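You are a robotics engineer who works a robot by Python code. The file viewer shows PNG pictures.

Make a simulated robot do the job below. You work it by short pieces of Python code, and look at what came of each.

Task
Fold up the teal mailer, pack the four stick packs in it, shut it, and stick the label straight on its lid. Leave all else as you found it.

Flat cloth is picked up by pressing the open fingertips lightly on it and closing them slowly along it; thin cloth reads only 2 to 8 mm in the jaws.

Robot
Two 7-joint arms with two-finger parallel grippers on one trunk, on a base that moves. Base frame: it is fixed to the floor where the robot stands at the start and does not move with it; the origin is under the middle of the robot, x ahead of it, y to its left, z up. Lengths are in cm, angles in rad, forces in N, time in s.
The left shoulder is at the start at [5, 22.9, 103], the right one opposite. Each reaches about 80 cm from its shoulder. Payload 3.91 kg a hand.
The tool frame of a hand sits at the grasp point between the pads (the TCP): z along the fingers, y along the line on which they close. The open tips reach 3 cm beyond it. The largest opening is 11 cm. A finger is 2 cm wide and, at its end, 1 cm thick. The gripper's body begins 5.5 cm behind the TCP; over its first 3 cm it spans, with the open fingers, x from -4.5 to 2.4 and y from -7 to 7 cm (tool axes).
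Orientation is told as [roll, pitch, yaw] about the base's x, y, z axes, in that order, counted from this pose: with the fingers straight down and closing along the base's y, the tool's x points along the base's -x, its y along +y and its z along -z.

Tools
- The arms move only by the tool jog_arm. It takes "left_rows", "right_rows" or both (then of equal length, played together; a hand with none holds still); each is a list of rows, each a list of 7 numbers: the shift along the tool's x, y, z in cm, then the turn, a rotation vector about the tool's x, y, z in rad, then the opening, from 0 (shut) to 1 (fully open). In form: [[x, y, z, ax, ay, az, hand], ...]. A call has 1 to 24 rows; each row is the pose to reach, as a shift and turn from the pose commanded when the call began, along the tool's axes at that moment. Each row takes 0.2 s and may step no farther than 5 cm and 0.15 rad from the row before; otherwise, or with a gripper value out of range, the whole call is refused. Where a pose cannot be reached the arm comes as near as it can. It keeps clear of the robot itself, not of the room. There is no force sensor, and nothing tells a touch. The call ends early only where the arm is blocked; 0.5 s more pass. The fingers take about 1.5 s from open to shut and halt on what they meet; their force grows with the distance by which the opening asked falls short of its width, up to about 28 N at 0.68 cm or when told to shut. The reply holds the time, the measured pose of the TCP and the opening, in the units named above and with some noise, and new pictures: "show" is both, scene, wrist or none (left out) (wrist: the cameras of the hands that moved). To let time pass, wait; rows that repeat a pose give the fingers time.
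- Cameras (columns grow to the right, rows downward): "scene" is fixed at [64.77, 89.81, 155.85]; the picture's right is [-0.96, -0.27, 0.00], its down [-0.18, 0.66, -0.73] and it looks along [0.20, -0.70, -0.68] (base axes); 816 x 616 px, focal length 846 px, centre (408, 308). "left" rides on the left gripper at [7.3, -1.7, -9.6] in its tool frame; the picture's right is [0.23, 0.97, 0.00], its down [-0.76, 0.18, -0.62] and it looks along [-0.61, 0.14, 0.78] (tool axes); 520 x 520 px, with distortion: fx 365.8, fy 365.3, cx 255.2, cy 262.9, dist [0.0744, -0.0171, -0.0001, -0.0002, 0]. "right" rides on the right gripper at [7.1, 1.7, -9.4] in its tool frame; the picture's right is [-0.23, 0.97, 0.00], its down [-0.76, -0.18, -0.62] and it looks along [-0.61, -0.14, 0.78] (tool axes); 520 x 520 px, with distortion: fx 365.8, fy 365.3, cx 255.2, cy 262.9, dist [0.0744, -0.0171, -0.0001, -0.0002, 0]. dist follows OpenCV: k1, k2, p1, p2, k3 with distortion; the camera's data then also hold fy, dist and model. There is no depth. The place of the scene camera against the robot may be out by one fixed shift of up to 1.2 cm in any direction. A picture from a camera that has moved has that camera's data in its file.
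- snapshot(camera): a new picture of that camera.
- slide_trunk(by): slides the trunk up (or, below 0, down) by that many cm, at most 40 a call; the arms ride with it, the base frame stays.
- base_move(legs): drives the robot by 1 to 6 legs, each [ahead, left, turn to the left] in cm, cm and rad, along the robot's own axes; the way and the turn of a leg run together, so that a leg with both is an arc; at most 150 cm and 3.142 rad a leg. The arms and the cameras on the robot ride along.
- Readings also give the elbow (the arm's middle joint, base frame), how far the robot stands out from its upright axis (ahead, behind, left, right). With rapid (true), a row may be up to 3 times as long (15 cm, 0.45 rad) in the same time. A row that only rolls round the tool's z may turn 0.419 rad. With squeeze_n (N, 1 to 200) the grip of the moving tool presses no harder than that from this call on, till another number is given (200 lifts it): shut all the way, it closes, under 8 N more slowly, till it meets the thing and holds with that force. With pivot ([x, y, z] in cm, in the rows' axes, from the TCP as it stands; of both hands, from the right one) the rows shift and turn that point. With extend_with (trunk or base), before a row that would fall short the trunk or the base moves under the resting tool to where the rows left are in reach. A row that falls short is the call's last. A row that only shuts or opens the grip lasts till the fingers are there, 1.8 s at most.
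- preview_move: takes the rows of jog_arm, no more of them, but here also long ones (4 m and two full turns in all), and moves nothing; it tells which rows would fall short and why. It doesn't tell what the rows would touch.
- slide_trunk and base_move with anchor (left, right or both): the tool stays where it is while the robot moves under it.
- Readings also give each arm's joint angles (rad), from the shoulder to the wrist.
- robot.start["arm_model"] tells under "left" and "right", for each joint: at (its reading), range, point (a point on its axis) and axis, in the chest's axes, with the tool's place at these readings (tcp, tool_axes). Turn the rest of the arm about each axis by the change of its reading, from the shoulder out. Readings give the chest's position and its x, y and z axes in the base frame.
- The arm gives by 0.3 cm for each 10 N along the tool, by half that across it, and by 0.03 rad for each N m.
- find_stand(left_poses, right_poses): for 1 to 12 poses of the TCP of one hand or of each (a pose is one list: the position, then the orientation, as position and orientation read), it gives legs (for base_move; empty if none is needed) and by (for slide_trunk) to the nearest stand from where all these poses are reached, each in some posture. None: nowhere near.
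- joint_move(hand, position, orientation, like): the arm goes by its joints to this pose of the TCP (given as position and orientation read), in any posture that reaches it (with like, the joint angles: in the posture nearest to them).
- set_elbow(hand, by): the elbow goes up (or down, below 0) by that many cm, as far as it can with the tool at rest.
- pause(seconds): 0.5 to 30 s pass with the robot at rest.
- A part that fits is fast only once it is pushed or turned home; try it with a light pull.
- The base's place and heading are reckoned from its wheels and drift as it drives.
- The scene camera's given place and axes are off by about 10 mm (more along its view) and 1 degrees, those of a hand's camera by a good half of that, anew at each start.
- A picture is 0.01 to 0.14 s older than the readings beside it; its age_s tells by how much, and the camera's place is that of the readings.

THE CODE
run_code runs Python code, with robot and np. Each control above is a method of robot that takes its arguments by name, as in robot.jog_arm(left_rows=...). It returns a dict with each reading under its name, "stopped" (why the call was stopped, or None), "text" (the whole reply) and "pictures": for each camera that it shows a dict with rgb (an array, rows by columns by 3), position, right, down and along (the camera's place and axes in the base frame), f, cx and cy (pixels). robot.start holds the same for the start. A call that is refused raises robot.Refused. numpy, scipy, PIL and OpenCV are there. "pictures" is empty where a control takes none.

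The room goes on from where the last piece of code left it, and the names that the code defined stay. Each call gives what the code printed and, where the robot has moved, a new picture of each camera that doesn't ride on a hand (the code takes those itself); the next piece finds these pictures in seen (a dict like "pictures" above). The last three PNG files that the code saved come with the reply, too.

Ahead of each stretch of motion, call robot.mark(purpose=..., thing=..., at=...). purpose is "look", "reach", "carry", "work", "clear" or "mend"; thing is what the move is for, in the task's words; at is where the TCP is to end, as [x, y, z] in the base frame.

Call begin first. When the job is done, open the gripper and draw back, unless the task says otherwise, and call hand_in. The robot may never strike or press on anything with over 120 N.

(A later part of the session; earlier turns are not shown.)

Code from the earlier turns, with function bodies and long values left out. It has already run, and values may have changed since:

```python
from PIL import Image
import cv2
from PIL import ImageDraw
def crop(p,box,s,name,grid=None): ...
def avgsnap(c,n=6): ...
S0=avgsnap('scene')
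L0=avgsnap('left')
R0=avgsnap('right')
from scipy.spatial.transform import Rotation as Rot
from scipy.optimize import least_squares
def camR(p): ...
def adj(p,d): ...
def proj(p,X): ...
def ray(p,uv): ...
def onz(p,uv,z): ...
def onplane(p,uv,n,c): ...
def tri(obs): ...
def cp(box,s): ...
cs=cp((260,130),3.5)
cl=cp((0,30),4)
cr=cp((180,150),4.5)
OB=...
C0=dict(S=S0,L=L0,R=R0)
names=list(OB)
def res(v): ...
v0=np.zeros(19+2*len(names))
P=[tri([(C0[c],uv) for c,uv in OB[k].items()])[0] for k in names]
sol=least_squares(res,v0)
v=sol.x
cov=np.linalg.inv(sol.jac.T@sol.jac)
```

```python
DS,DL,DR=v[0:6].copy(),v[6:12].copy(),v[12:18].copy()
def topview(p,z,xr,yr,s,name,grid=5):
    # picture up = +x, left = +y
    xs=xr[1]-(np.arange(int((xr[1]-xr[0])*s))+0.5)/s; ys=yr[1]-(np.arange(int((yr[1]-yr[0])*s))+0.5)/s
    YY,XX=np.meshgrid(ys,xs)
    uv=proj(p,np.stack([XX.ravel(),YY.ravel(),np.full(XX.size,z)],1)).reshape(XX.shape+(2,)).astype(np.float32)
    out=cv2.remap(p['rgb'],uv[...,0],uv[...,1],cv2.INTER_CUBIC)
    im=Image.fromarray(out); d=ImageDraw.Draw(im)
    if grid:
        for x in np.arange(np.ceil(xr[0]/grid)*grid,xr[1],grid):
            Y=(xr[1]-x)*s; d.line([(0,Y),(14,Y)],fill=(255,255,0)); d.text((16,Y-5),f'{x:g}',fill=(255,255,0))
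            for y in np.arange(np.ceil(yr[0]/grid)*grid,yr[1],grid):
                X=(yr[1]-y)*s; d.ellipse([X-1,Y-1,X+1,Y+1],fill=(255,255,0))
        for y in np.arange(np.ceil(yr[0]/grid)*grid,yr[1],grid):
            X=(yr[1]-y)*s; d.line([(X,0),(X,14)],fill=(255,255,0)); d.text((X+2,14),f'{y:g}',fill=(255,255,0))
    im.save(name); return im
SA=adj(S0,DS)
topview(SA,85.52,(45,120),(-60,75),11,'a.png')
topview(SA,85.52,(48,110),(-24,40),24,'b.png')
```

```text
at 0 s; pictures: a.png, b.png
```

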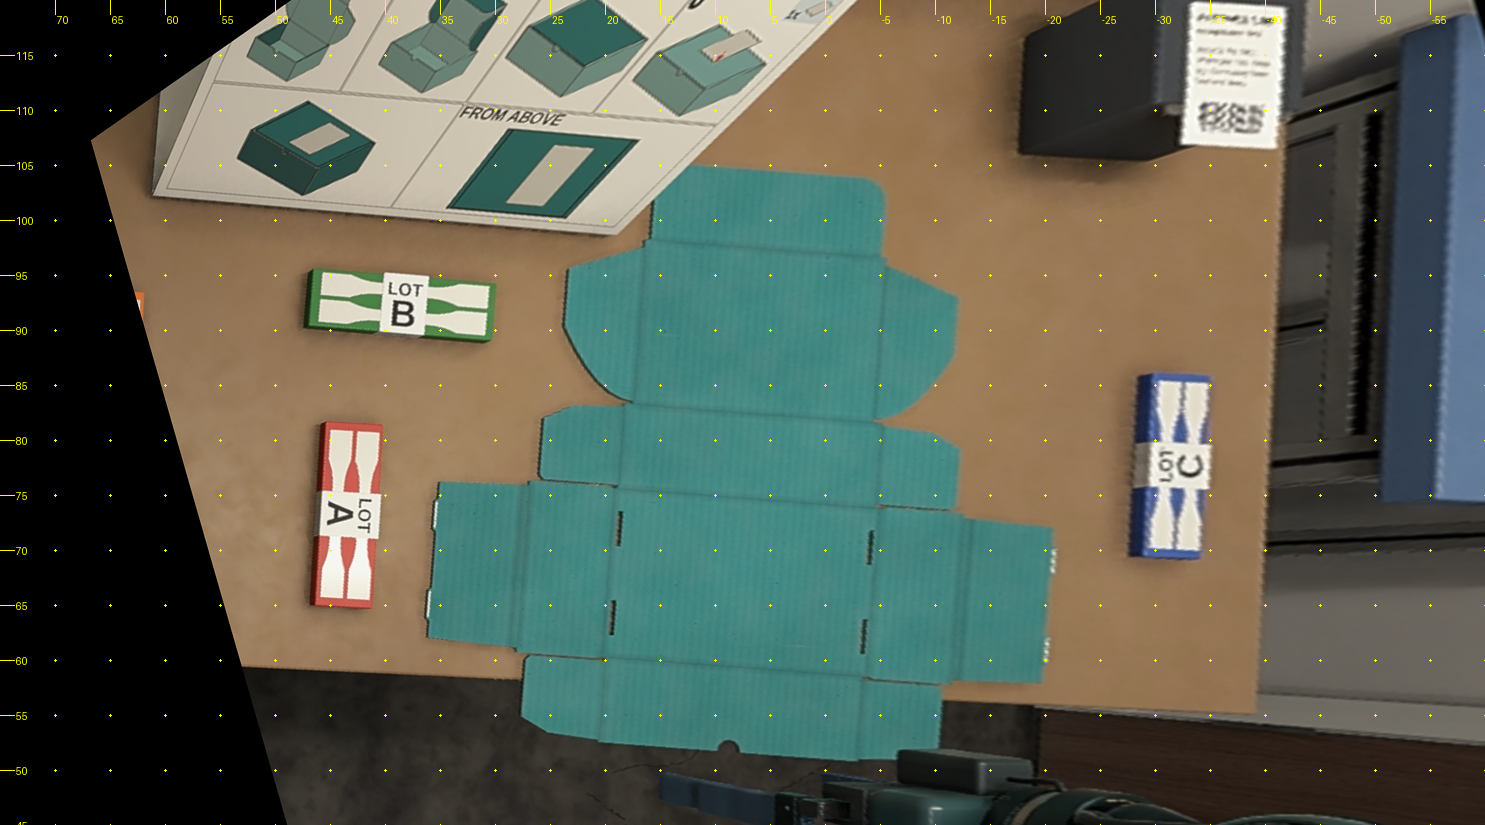

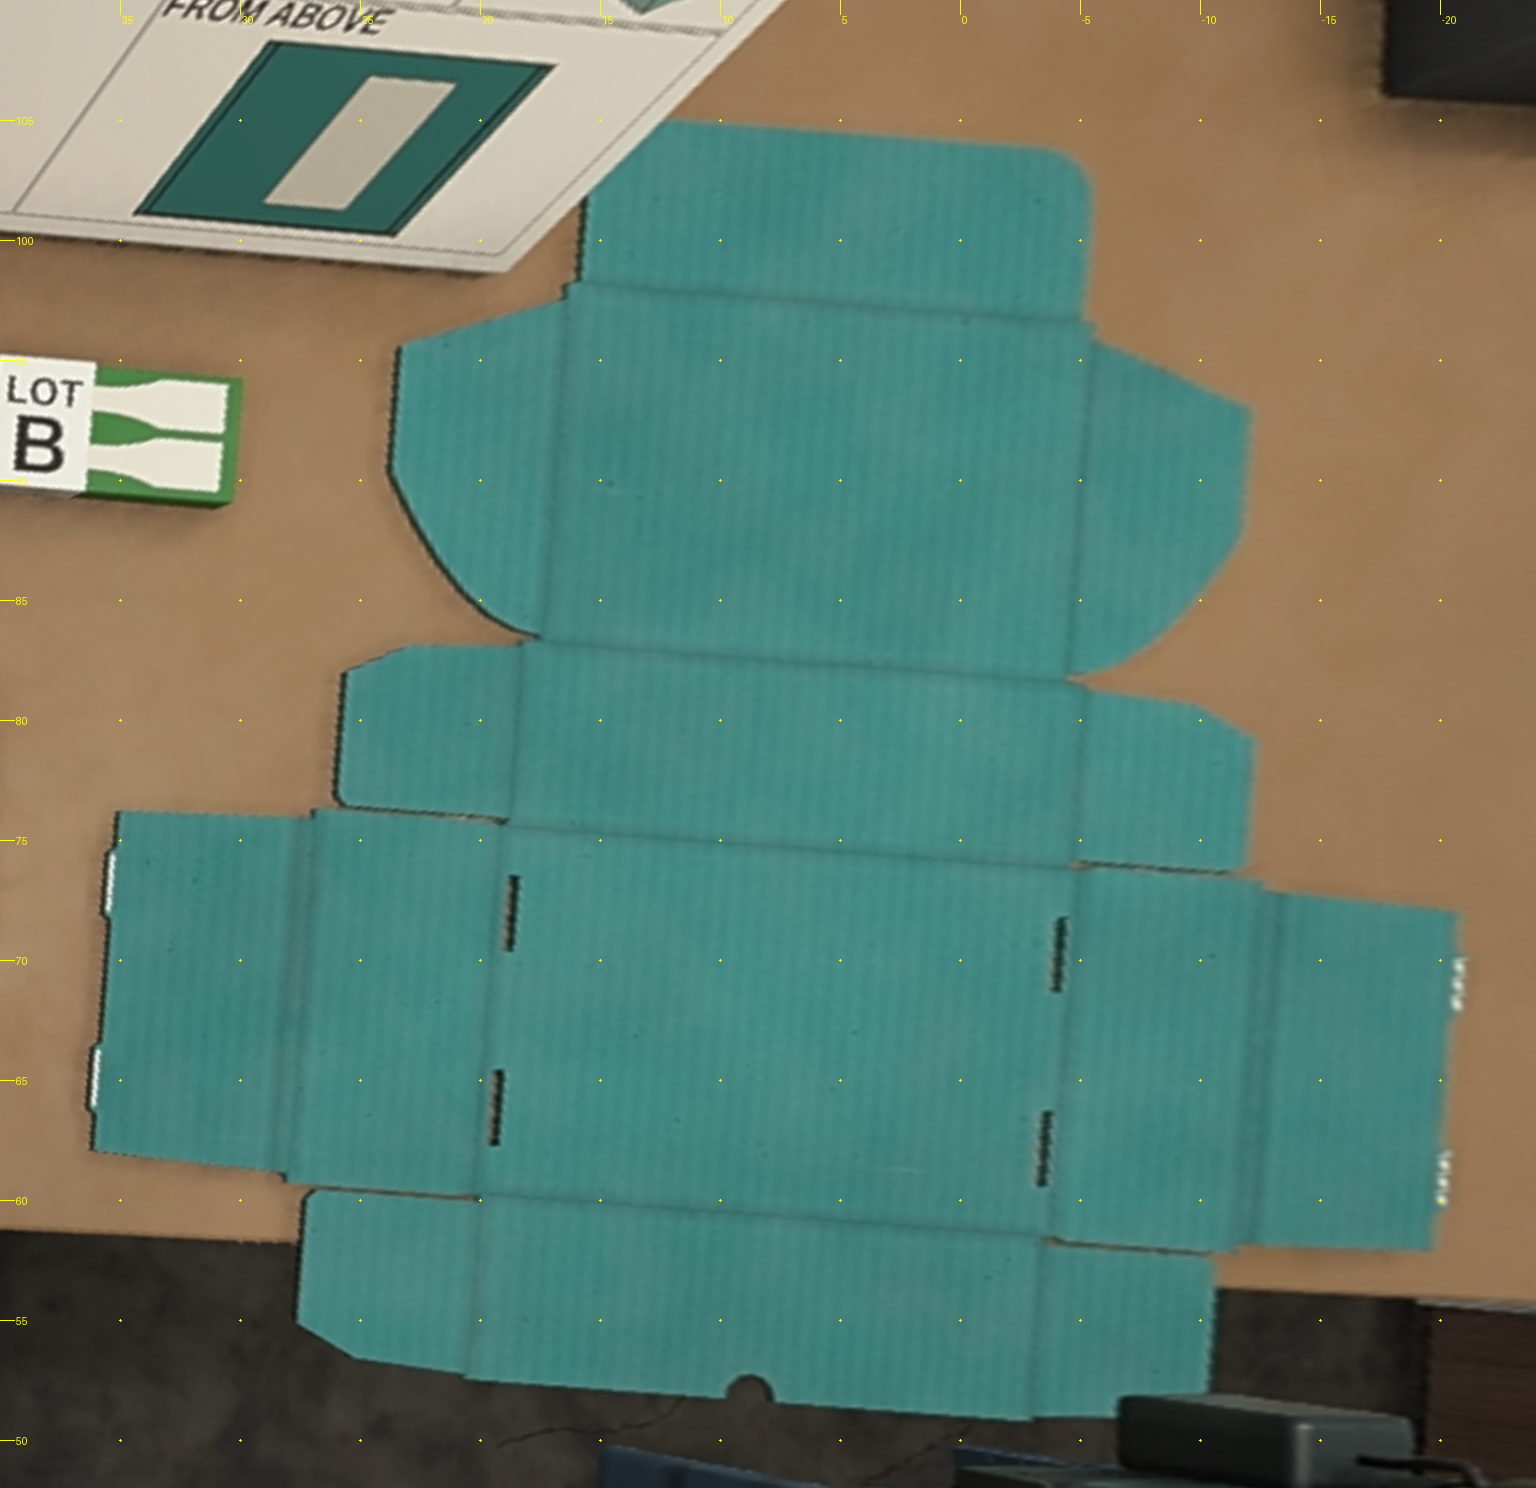

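```python
LA=adj(L0,DL); RA=adj(R0,DR)
def Rz(a): return Rot.from_euler('z',a).as_matrix()
def planeview(p,O,ex,ey,xr,yr,s,name=None,grid=1,lab=2):
    # picture right = ex, picture up = ey
    xs=xr[0]+(np.arange(int((xr[1]-xr[0])*s))+0.5)/s; ys=yr[1]-(np.arange(int((yr[1]-yr[0])*s))+0.5)/s
    XX,YY=np.meshgrid(xs,ys)
    Pn=np.array(O)+XX.reshape(-1,1)*np.array(ex)+YY.reshape(-1,1)*np.array(ey)
    uv=proj(p,Pn).reshape(XX.shape+(2,)).astype(np.float32)
    back=((Pn-p['position'])@p['along']).reshape(XX.shape)
    ang=back/np.linalg.norm(Pn-p['position'],axis=1).reshape(XX.shape)
    uv[ang<0.6]=-10
    out=cv2.remap(p['rgb'],uv[...,0],uv[...,1],cv2.INTER_CUBIC)
    im=Image.fromarray(out); d=ImageDraw.Draw(im)
    if grid:
        for x in np.arange(np.ceil(xr[0]/grid)*grid,xr[1],grid):
            X=(x-xr[0])*s
            if abs(x/lab-round(x/lab))<1e-6: d.line([(X,0),(X,10)],fill=(255,255,0)); d.text((X+2,10),f'{x:g}',fill=(255,255,0))
            for y in np.arange(np.ceil(yr[0]/grid)*grid,yr[1],grid):
                Y=(yr[1]-y)*s; d.point([X,Y],fill=(255,255,0)); d.point([X+1,Y],fill=(255,0,0))
        for y in np.arange(np.ceil(yr[0]/lab)*lab,yr[1],lab):
            Y=(yr[1]-y)*s; d.line([(0,Y),(10,Y)],fill=(255,255,0)); d.text((12,Y-5),f'{y:g}',fill=(255,255,0))
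    if name: im.save(name)
    return im
yaw0=-0.0745; Rb=Rz(yaw0); O0=np.array([66.9,7.62,85.52])
planeview(SA,O0,-Rb[:,1],Rb[:,0],(-30,30),(-17,39),26,'a.png')
planeview(LA,O0,-Rb[:,1],Rb[:,0],(-30,3),(-17,10),45,'b.png')
# finger profile in the tool frame (nominal camera)
def toolcam(h,rgb):
    s=1 if h=='left' else -1
    p=dict(L0); p['rgb']=rgb
    p['position']=np.array([7.3,-1.7,-9.6]) if h=='left' else np.array([7.1,1.7,-9.4])
    p['right']=np.array([0.23*s,0.97,0]);p['down']=np.array([-0.76,0.18*s,-0.62]);p['along']=np.array([-0.61,0.14*s,0.78])
    return p
ia=planeview(adj(toolcam('left',L0['rgb']),np.zeros(6)),[1,0,0],[0,1,0],[0,0,1],(-9,9),(-7,4),60,lab=1)
ib=planeview(adj(toolcam('right',R0['rgb']),np.zeros(6)),[1,0,0],[0,1,0],[0,0,1],(-9,9),(-7,4),60,lab=1)
im=Image.new('RGB',(ia.width,ia.height*2)); im.paste(ia,(0,0)); im.paste(ib,(0,ia.height)); im.save('c.png')
print('left foot',onz(LA,(406,98),0),onz(LA,(519,195),0),'right foot',onz(RA,(182,100),0),onz(RA,(115,225),0))
```

```text
left foot [63.409 68.806  0.   ] [ 83.481 119.317   0.   ] right foot [ 58.93  -35.374   0.   ] [ 94.45 -74.42   0.  ]
at 0 s; pictures: a.png, b.png, c.png
```

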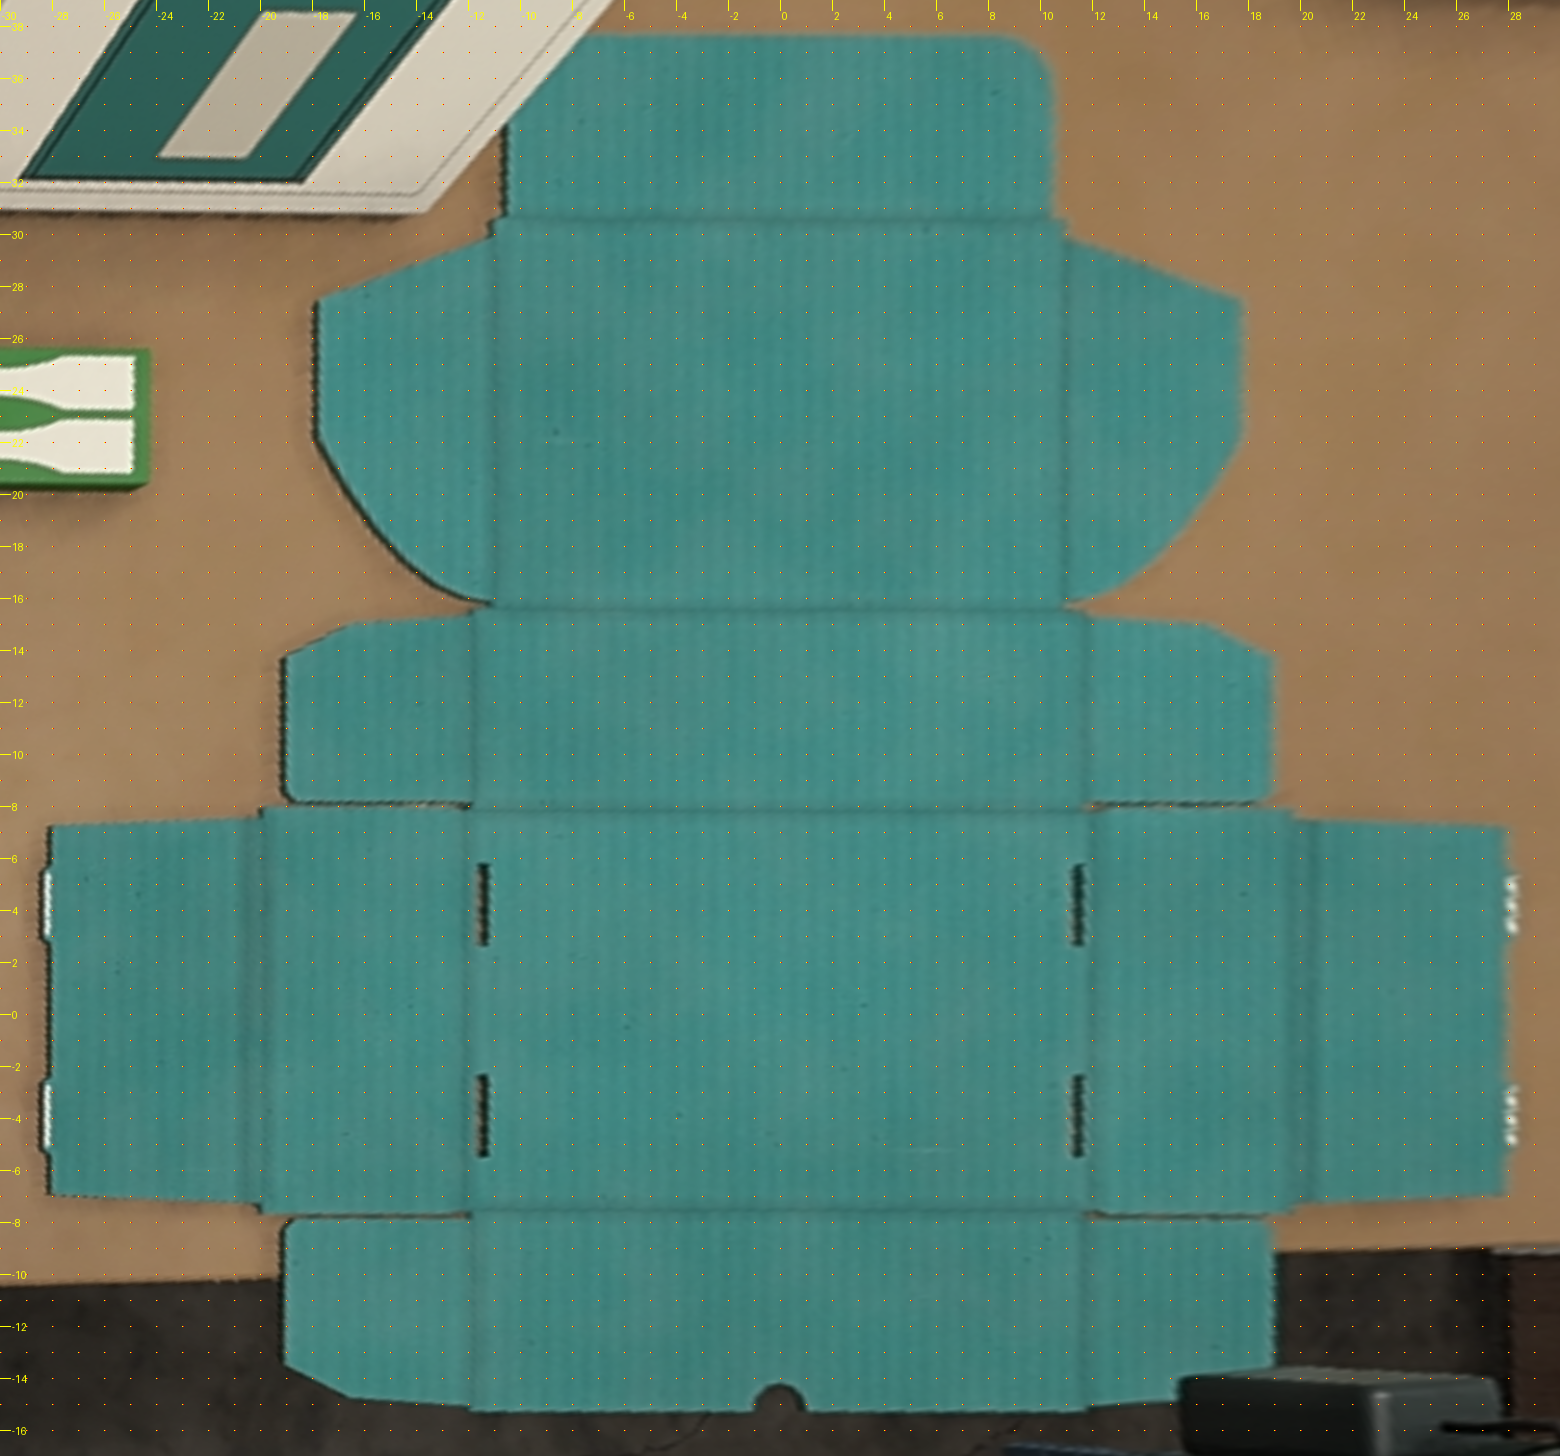

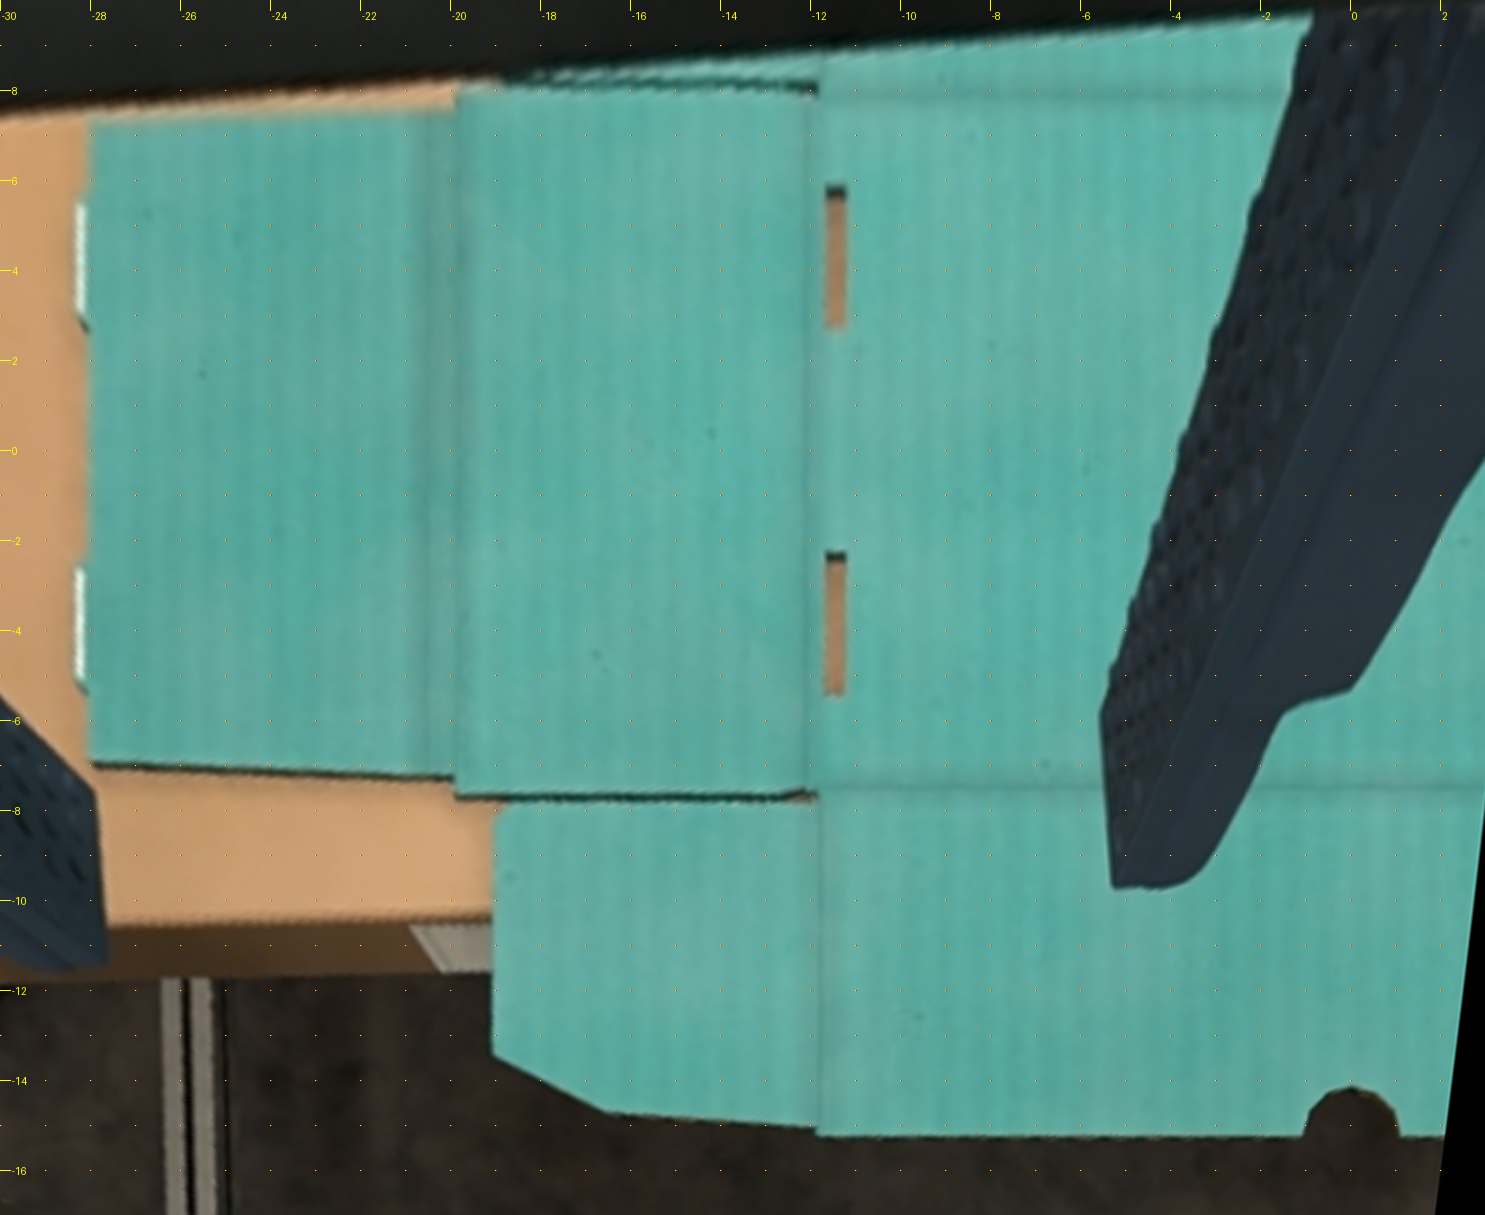

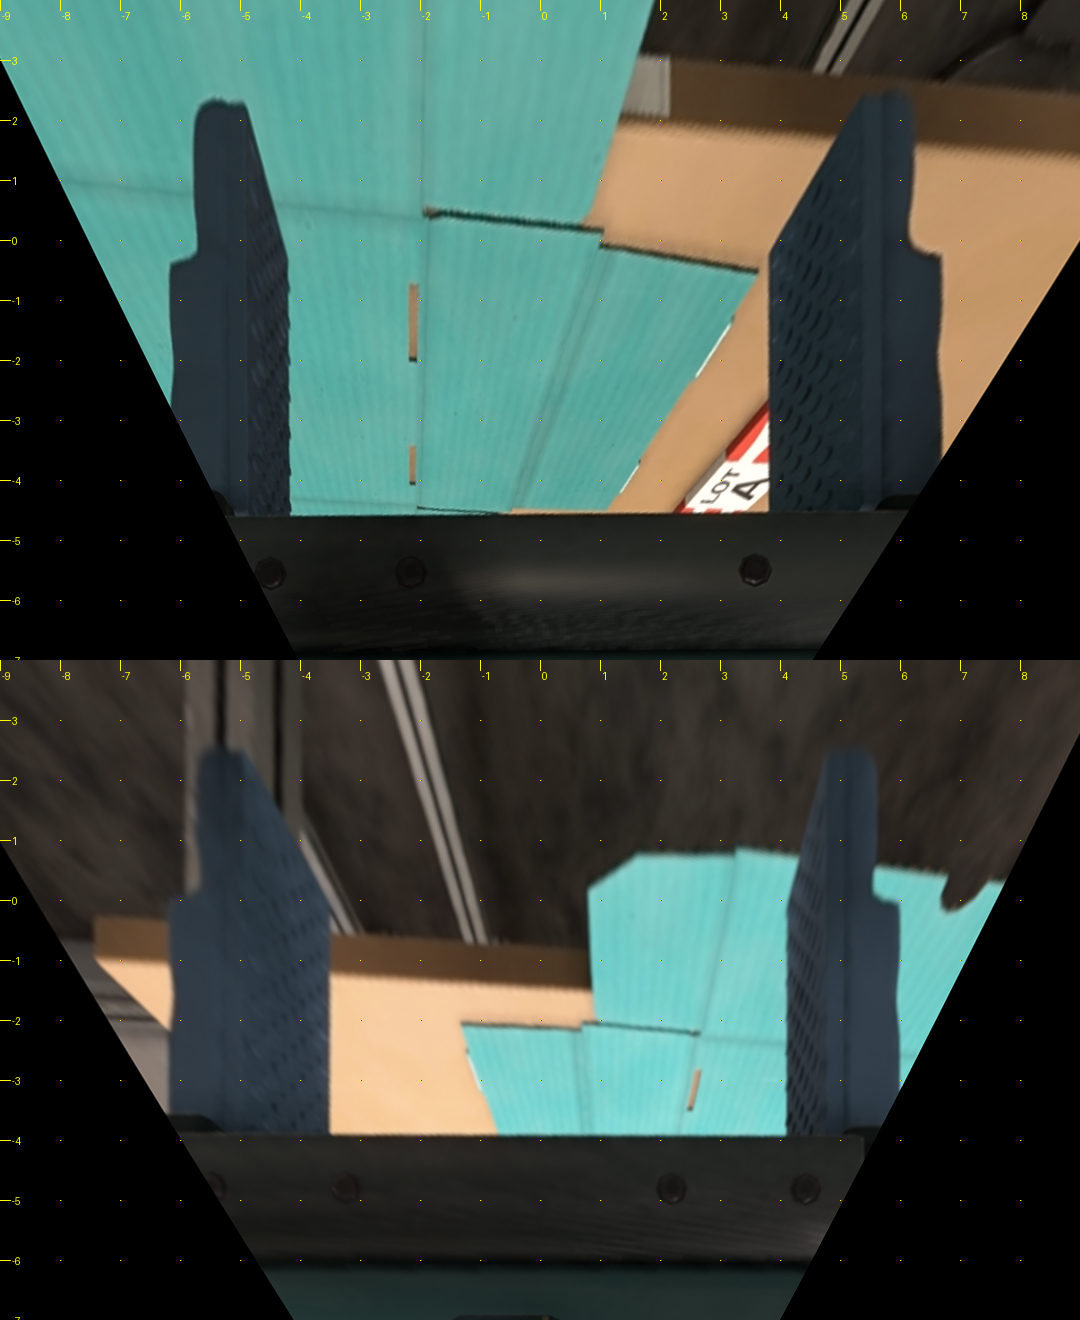

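```python
AM=robot.start['arm_model']
def fk(h,q,chest=np.zeros(3),cyaw=0.,full=False):
    m=AM[h]; R=np.eye(3); t=np.zeros(3); pts=[]; axs=[]
    for i in range(7):
        a=np.array(m['axis'][i]); a=a/np.linalg.norm(a); p=np.array(m['point'][i])
        pts.append(R@p+t); axs.append(R@a)
        th=q[i]-m['at'][i]; K=np.array([[0,-a[2],a[1]],[a[2],0,-a[0]],[-a[1],a[0],0]])
        Ri=np.eye(3)+np.sin(th)*K+(1-np.cos(th))*K@K
        t=R@(p-Ri@p)+t; R=R@Ri
    C=Rz(cyaw)
    P=C@(R@np.array(m['tcp'])+t)+chest; Rt=C@R@np.array(m['tool_axes']).T
    if full: return P,Rt,np.array(pts)@C.T+chest,np.array(axs)@C.T
    return P,Rt
def ik(h,P,R,q0,chest,cyaw=0.,it=60,marg=0.03,null=0.0):
    rg=np.array(AM[h]['range']); lo=rg[:,0]+marg; hi=rg[:,1]-marg
    q=np.clip(np.array(q0,float),lo,hi)
    for k in range(it):
        p,r,pts,axs=fk(h,q,chest,cyaw,True)
        e=np.r_[(P-p)/20,Rot.from_matrix(R@r.T).as_rotvec()]
        if np.linalg.norm(e)<1e-3 and (null==0 or k>15): break
        J=np.vstack([np.cross(axs,p-pts).T/20,axs.T])
        free=np.ones(7,bool)
        for _ in range(3):
            Jf=J*free
            Ji=Jf.T@np.linalg.inv(Jf@Jf.T+0.002*np.eye(6))
            dq=Ji@e
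            if null and k<15:
                g=-((q-(lo+hi)/2)/((hi-lo)/2))**5
                dq+=null*(np.eye(7)-Ji@Jf)@(g*free)
            bad=((q+dq<lo)&(q<=lo+1e-6))|((q+dq>hi)&(q>=hi-1e-6))
            if not (bad&free).any(): break
            free&=~bad
        dq*=min(1,0.3/np.abs(dq).max()) if np.abs(dq).max()>0 else 1
        q=np.clip(q+dq,lo,hi)
    p,r=fk(h,q,chest,cyaw)
    return q,np.linalg.norm(P-p),np.linalg.norm(Rot.from_matrix(R@r.T).as_rotvec())
R00=np.diag([-1.,1,-1])
def o2R(o): return Rot.from_euler('xyz',o).as_matrix()@R00
def R2o(R): return Rot.from_matrix(R@R00.T).as_euler('xyz')
st=robot.start
for h in ('left','right'):
    print(fk(h,st[h+'_joint angles'],np.array(st['chest position'])))
crop(L0,(330,190,520,400),6,'a.png',grid=10)
crop(R0,(0,190,190,400),6,'b.png',grid=10)
crop(S0,(660,0,816,360),4,'c.png',grid=20)
r=robot.snapshot(camera='left'); print(r.keys()); print(r['text'])
```

```text
(array([ 50.936,  22.801, 102.146]), array([[-1.   , -0.002, -0.001],
       [-0.002,  1.   , -0.001],
       [ 0.001, -0.001, -1.   ]]))
(array([ 40.667,  -9.463, 104.883]), array([[-1.   ,  0.   , -0.001],
       [ 0.   ,  1.   , -0.001],
       [ 0.001, -0.001, -1.   ]]))
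dict_keys(['stopped', 'text', 'taken', 'pictures'])
taken
at 0 s; pictures: a.png, b.png, c.png
```

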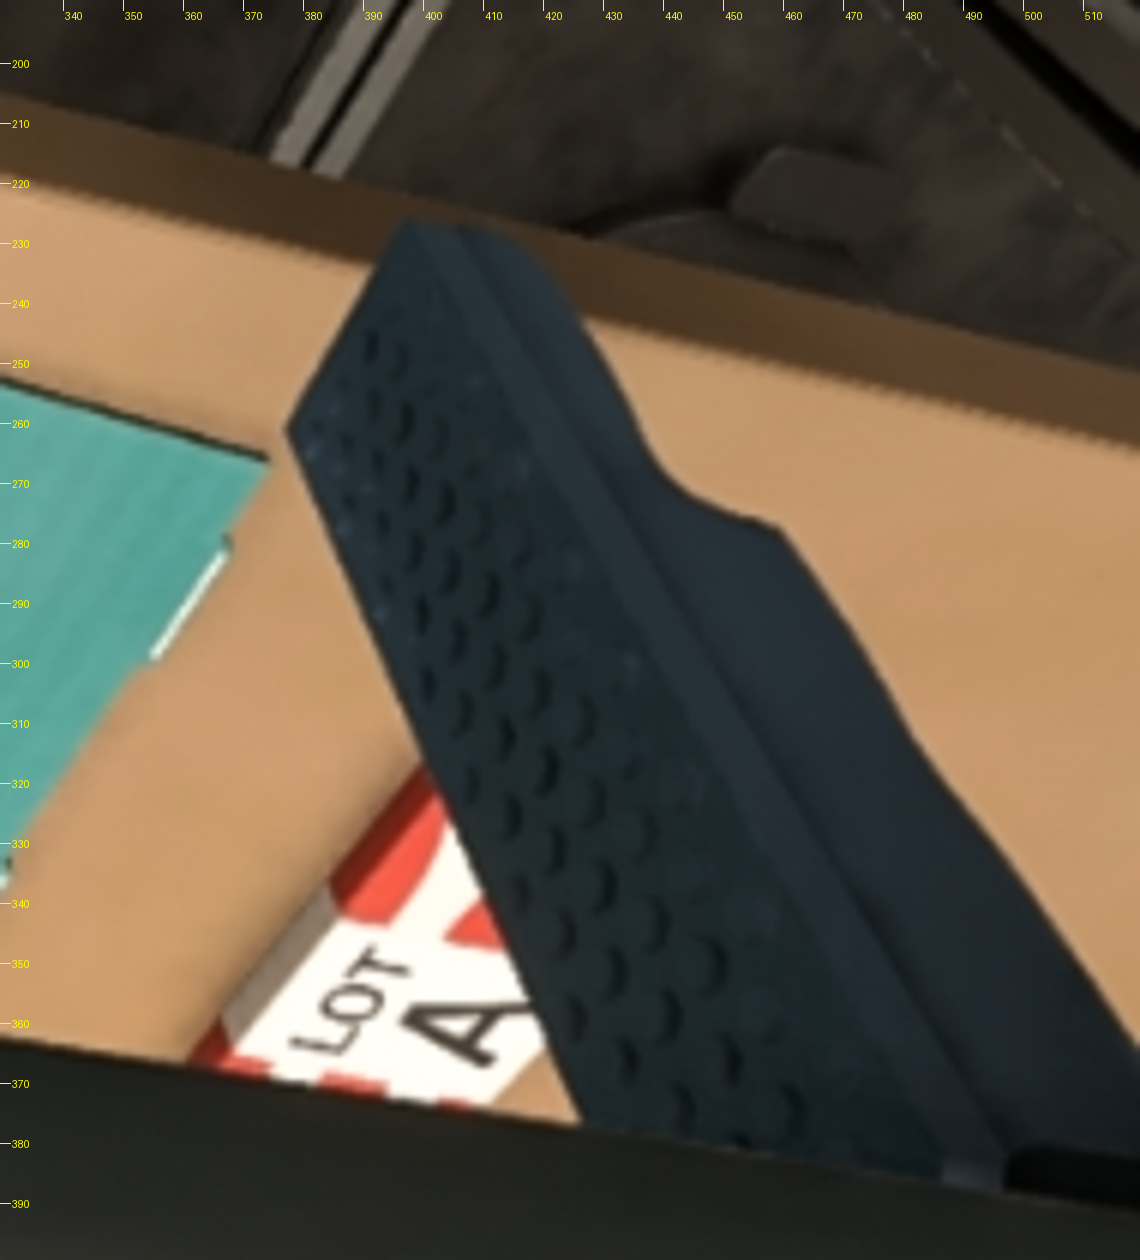

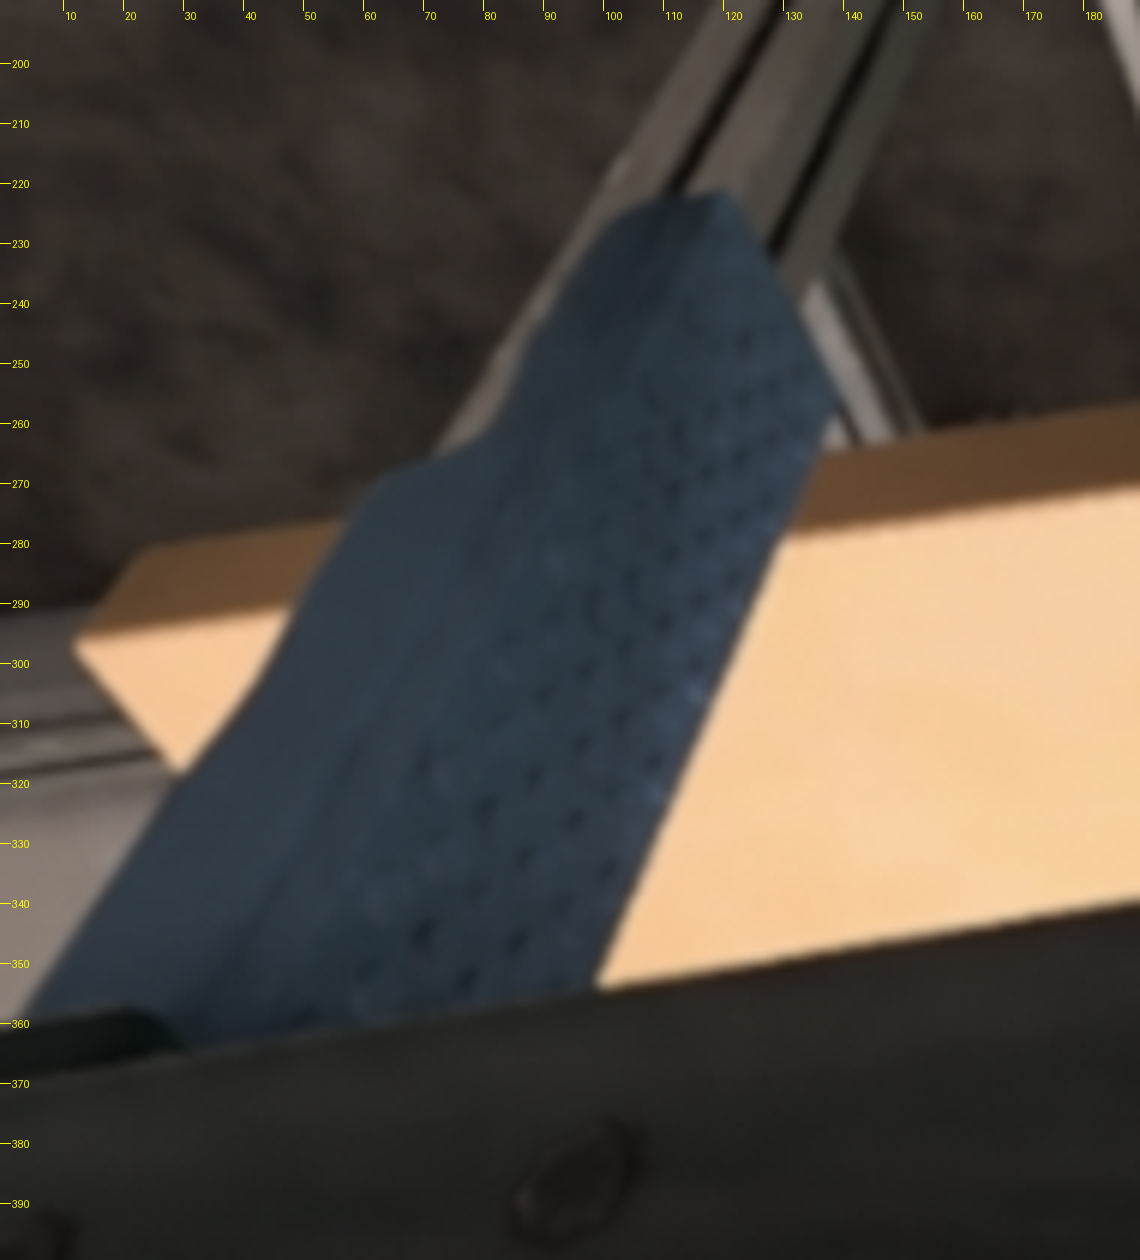

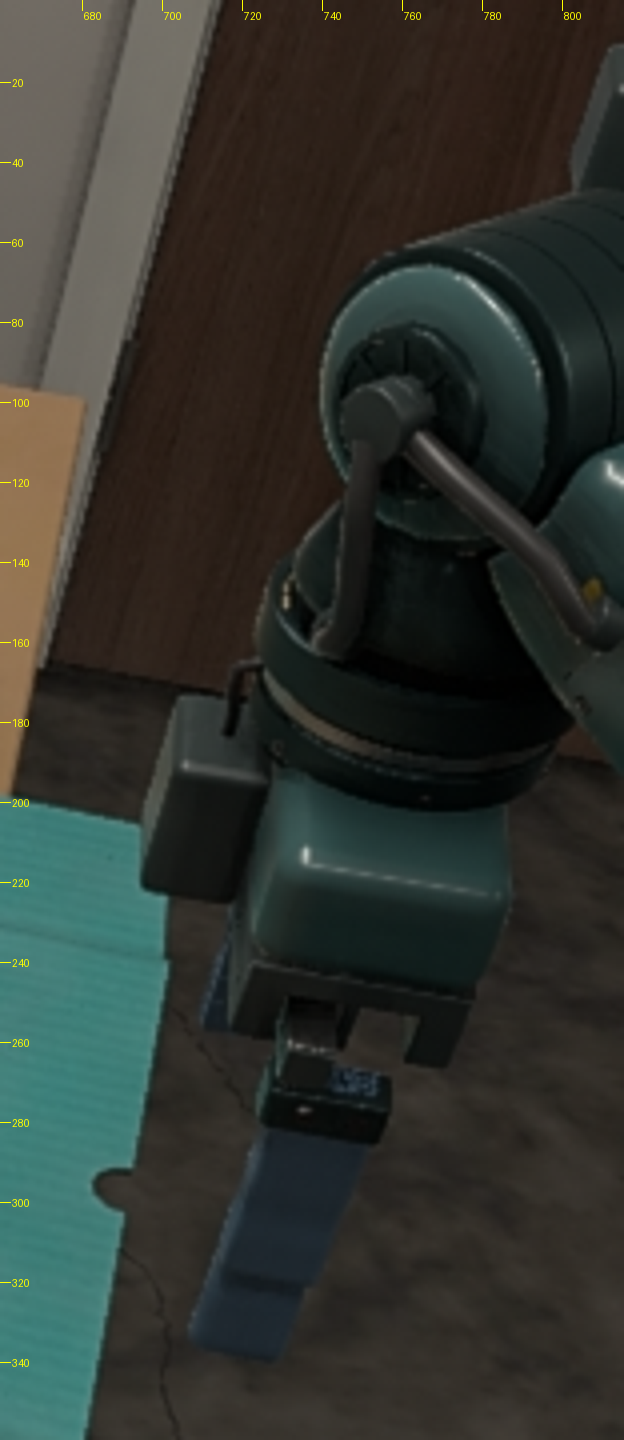

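```python
PL0=np.array(st['left_position']);RL0=o2R(st['left_orientation']);PR0=np.array(st['right_position']);RR0=o2R(st['right_orientation'])
ca=cp((330,190),6);cb=cp((0,190),6);cc=cp((660,0),4)
FT=[('L','L',(1,-1),cl(489,559)),('L','L',(-1,-1),cl(491,735)),('L','L',(1,1),ca(409,219)),('L','L',(-1,1),ca(286,428)),
    ('R','R',(1,1),cr(925,68)),('R','R',(-1,1),cr(927,265)),('R','R',(1,-1),cb(727,189)),('R','R',(-1,-1),cb(838,402)),
    ('S','L',(-1,-1),cc(201,1028))]
def res2(v):
    r=list(res(v[:-3])); w,x0,zt=v[-3:]
    cams={c:adj(C0[c],v[6*i:6*i+6]) for i,c in enumerate('SLR')}
    for c,h,(sx,sy),uv in FT:
        P,R=(PL0,RL0) if h=='L' else (PR0,RR0)
        r+=list((proj(cams[c],P+R@np.array([x0+sx*w,sy*5.5,zt]))[0]-uv)/1.0)
    r+=list((proj(cams['S'],PL0+RL0@np.array([x0,6.2,zt-0.1]))[0]-cc(234,1354))/1.5)
    r+=[(w-1)/0.1,x0/0.05,(zt-3)/0.05]
    return np.array(r)
sol2=least_squares(res2,np.r_[v,1,0,3]); v2=sol2.x
print('cost',sol2.cost,'z',v2[18],v2[-3:]); print(v2[:18].reshape(3,6)); print(sol2.fun[-23:])
cov=np.linalg.inv(sol2.jac.T@sol2.jac); print('sd',np.sqrt(np.diag(cov))[:21])
for j,k in enumerate(names): print(k,v2[19+2*j:21+2*j])
```

```text
cost 22.423162555665208 z 86.16482266480945 [ 0.966 -0.031  3.024]
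[[ 0.495  1.002  0.215 -0.007  0.004 -0.007]
 [-0.033 -0.235 -0.62  -0.005 -0.008  0.002]
 [ 0.069 -0.024 -1.324 -0.     0.004  0.   ]]
[ 0.359  0.161  0.326  0.286 -0.218 -0.74  -0.035  0.291  0.408  0.384  0.121 -0.257 -0.884  0.104  0.053 -0.318  0.405  0.168  0.67  -1.566 -0.344 -0.618
  0.471]
sd [0.31  0.291 0.517 0.003 0.003 0.003 0.076 0.08  0.068 0.004 0.004 0.002 0.082 0.078 0.072 0.004 0.004 0.002 0.119 0.086 0.082]
nL [51.051  9.972]
nR [50.855  7.811]
fwL [51.865 20.666]
fwR [50.073 -2.907]
ch1 [52.718 25.248]
ch2 [54.171 27.627]
slitL [59.323 20.068]
slotLF [63.047 19.372]
slotLB [71.08  18.738]
iwLF [61.275 35.966]
owLF [59.912 28.021]
slotRF [61.326 -3.282]
slitR [57.549 -3.39 ]
iwRF [ 57.087 -19.338]
owRF [ 56.991 -11.307]
at 0 s; pictures: none, as the robot has not moved
```

```python
from scipy.spatial.transform import Slerp
def unit(a): a=np.array(a,float); return a/np.linalg.norm(a)
def Rzx(z,x):
    z=unit(z); x=np.array(x,float); x=unit(x-z*(x@z)); return np.array([x,np.cross(z,x),z]).T
def Rzy(z,y):
    z=unit(z); y=np.array(y,float); y=unit(y-z*(y@z)); return np.array([np.cross(y,z),y,z]).T
def rot(ax,a): return Rot.from_rotvec(unit(ax)*a).as_matrix()
D=np.pi/180
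CMD={'left':[PL0.copy(),RL0.copy(),1.0],'right':[PR0.copy(),RR0.copy(),1.0]}
LAST=st
def torow(h,P,R,g,base=None):
    P0,R0_,_=base or CMD[h]
    return [float(a) for a in np.r_[R0_.T@(P-P0),Rot.from_matrix(R0_.T@R).as_rotvec(),np.clip(g,0,1)]]
def prev(h,poses,shift=(0,0,0)):
    rows=[torow(h,np.array(p[0])-np.array(shift),p[1],p[2] if len(p)>2 else 1) for p in poses]
    r=robot.preview_move(**{h+'_rows':rows}); return r
def B(u,v,z,O=None,yaw=None):
    O=BOX['O'] if O is None else O; yaw=BOX['yaw'] if yaw is None else yaw
    return O+Rz(yaw)@np.array([u,v,z],float)
BOX=dict(O=np.array([66.4,7.7,85.8]),yaw=-0.075)
def wallpose(th,diag,v=-5,r=5.8,cam=-1,du=0):
    # pinch on the front wall folded by th; tool leans by diag in the wall's plane
    Rb=Rz(BOX['yaw']); w=np.array([-np.cos(th),0,np.sin(th)]); vv=np.array([0,1.,0])
    z=-w*np.cos(diag)+vv*np.sin(diag)
    return B(*(np.array([-7.68+du,v,0])+w*r)),Rb@Rzx(z,cam*vv)
print('camera in scene picture',proj(adj(S0,v2[:6]),L0['position']))
r=prev('right',[wallpose(0,35*D)],(15,7,10)); print(r.keys()); print(r['text'])
for bx,dz in [(10,0),(10,12),(15,12),(20,0),(20,12),(20,24)]:
  for cam in (-1,1):
    ps=[(wallpose(0,35*D,r=12,cam=cam)[0]+[0,0,8],wallpose(30*D,35*D,cam=cam)[1]),wallpose(0,35*D,r=12,cam=cam)]+[wallpose(t*D,35*D,cam=cam) for t in range(0,131,26)]
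    print(bx,dz,cam,prev('right',ps,(bx,7,dz))['text'][:600])
```

```text
camera in scene picture [[841.889 190.768]]
dict_keys(['stopped', 'text', 'right hand would fall short', 'pictures'])
right hand would fall short: row 1 (row 1: joint 3, 5 at its end (1 is at the shoulder); short by 6.9 cm and 0.576 rad; another posture of the arm reaches the last pose; with extend_with the robot looks for a place from which the rows are in reach)
10 0 -1 right hand would fall short: row 1, 2, 3, 4, 5, 6, 7, 8 (row 1: joint 4 at its end (1 is at the shoulder); short by 3.0 cm and 0.454 rad; another posture of the arm reaches the last pose; with extend_with the robot looks for a place from which the rows are in reach)
10 0 1 right hand would fall short: row 1, 2, 3, 4 (row 1: joint 4 at its end (1 is at the shoulder); short by 2.5 cm and 0.297 rad; another posture of the arm reaches the last pose; with extend_with the robot looks for a place from which the rows are in reach)
10 12 -1 right hand would fall short: row 1, 2, 3, 4, 5, 6, 7, 8 (row 1: joint 4, 5 at its end (1 is at the shoulder); short by 3.6 cm and 0.314 rad; another posture of the arm reaches the last pose; with extend_with the robot looks for a place from which the rows are in reach)
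10 12 1 right hand would fall short: row 1, 2, 3, 4, 5 (row 1: joint 4, 5 at its end (1 is at the shoulder); short by 2.9 cm and 0.192 rad; another posture of the arm reaches the last pose; with extend_with the robot looks for a place from which the rows are in reach)
15 12 -1 right hand would fall short: row 1, 2, 3, 4, 5, 6, 7, 8 (row 1: joint 4 at its end (1 is at the shoulder); short by 9.8 cm and 0.803 rad; another posture of the arm reaches the last pose; with extend_with the robot looks for a place from which the rows are in reach)
15 12 1 right hand would fall short: row 1, 2, 3, 4, 5 (row 1: joint 4 at its end (1 is at the shoulder); short by 9.4 cm and 0.611 rad; another posture of the arm reaches the last pose; with extend_with the robot looks for a place from which the rows are in reach)
20 0 -1 right hand would fall short: row 1, 2, 3, 4, 5, 6, 7, 8 (row 1: joint 4 at its end (1 is at the shoulder); short by 7.7 cm and 0.838 rad; another posture of the arm reaches the last pose; with extend_with the robot looks for a place from which the rows are in reach)
20 0 1 right hand would fall short: row 1, 2, 3, 4, 5 (row 1: joint 4 at its end (1 is at the shoulder); short by 7.6 cm and 0.663 rad; another posture of the arm reaches the last pose; with extend_with the robot looks for a place from which the rows are in reach)
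20 12 -1 right hand would fall short: row 1, 2, 3, 4, 5, 6, 7, 8 (row 1: joint 4 at its end (1 is at the shoulder); short by 12.8 cm and 0.96 rad; another posture of the arm reaches the last pose; with extend_with the robot looks for a place from which the rows are in reach)
20 12 1 right hand would fall short: row 1, 2, 3, 4, 5 (row 1: joint 4 at its end (1 is at the shoulder); short by 12.8 cm and 0.768 rad; another posture of the arm reaches the last pose; with extend_with the robot looks for a place from which the rows are in reach)
20 24 -1 right hand would fall short: row 1, 2, 3, 4, 5, 6, 7, 8 (row 1: joint 4 at its end (1 is at the shoulder); short by 18.0 cm and 0.977 rad; another posture of the arm reaches the last pose; with extend_with the robot looks for a place from which the rows are in reach)
20 24 1 right hand would fall short: row 1, 2, 3, 4, 5, 6 (row 1: joint 4 at its end (1 is at the shoulder); short by 18.0 cm and 0.785 rad; another posture of the arm reaches the last pose; with extend_with the robot looks for a place from which the rows are in reach)
at 0 s; pictures: scene
```

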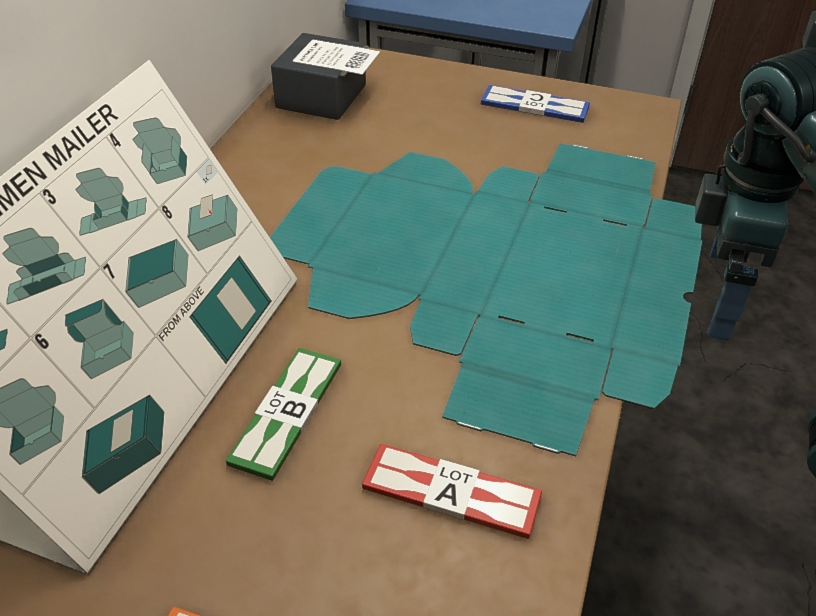

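```python
for h in ('left','right'):
    P,R,pts,axs=fk(h,np.zeros(7),full=True)
    print(h,P);print(R);print(np.c_[pts,axs])
import inspect
print([a for a in dir(robot) if not a.startswith('_')])
```

```text
left [  5.008  22.909 -80.   ]
[[-1. -0.  0.]
 [-0.  1.  0.]
 [-0.  0. -1.]]
[[  5.     16.46    0.      0.     -1.      0.   ]
 [  5.     22.9     0.      1.      0.     -0.   ]
 [  4.999  22.903  -9.301   0.     -0.      1.   ]
 [  6.999  22.899 -31.001  -0.     -1.     -0.   ]
 [  5.007  22.9   -40.603  -0.      0.      1.   ]
 [  5.007  22.909 -61.      0.     -1.     -0.   ]
 [  5.009  22.913 -66.5    -0.     -0.      1.   ]]
right [  5.003 -22.906 -80.007]
[[-1.  0.  0.]
 [ 0.  1. -0.]
 [-0. -0. -1.]]
[[  5.    -16.46    0.      0.     -1.      0.   ]
 [  5.    -22.9     0.     -1.      0.     -0.   ]
 [  4.999 -22.899  -9.301   0.     -0.     -1.   ]
 [  6.996 -22.901 -31.003   0.     -1.      0.   ]
 [  4.998 -22.9   -40.603   0.     -0.     -1.   ]
 [  4.998 -22.904 -61.007   0.     -1.      0.   ]
 [  4.999 -22.903 -66.507   0.     -0.     -1.   ]]
['Refused', 'start']
at 0 s; pictures: none, as the robot has not moved
```

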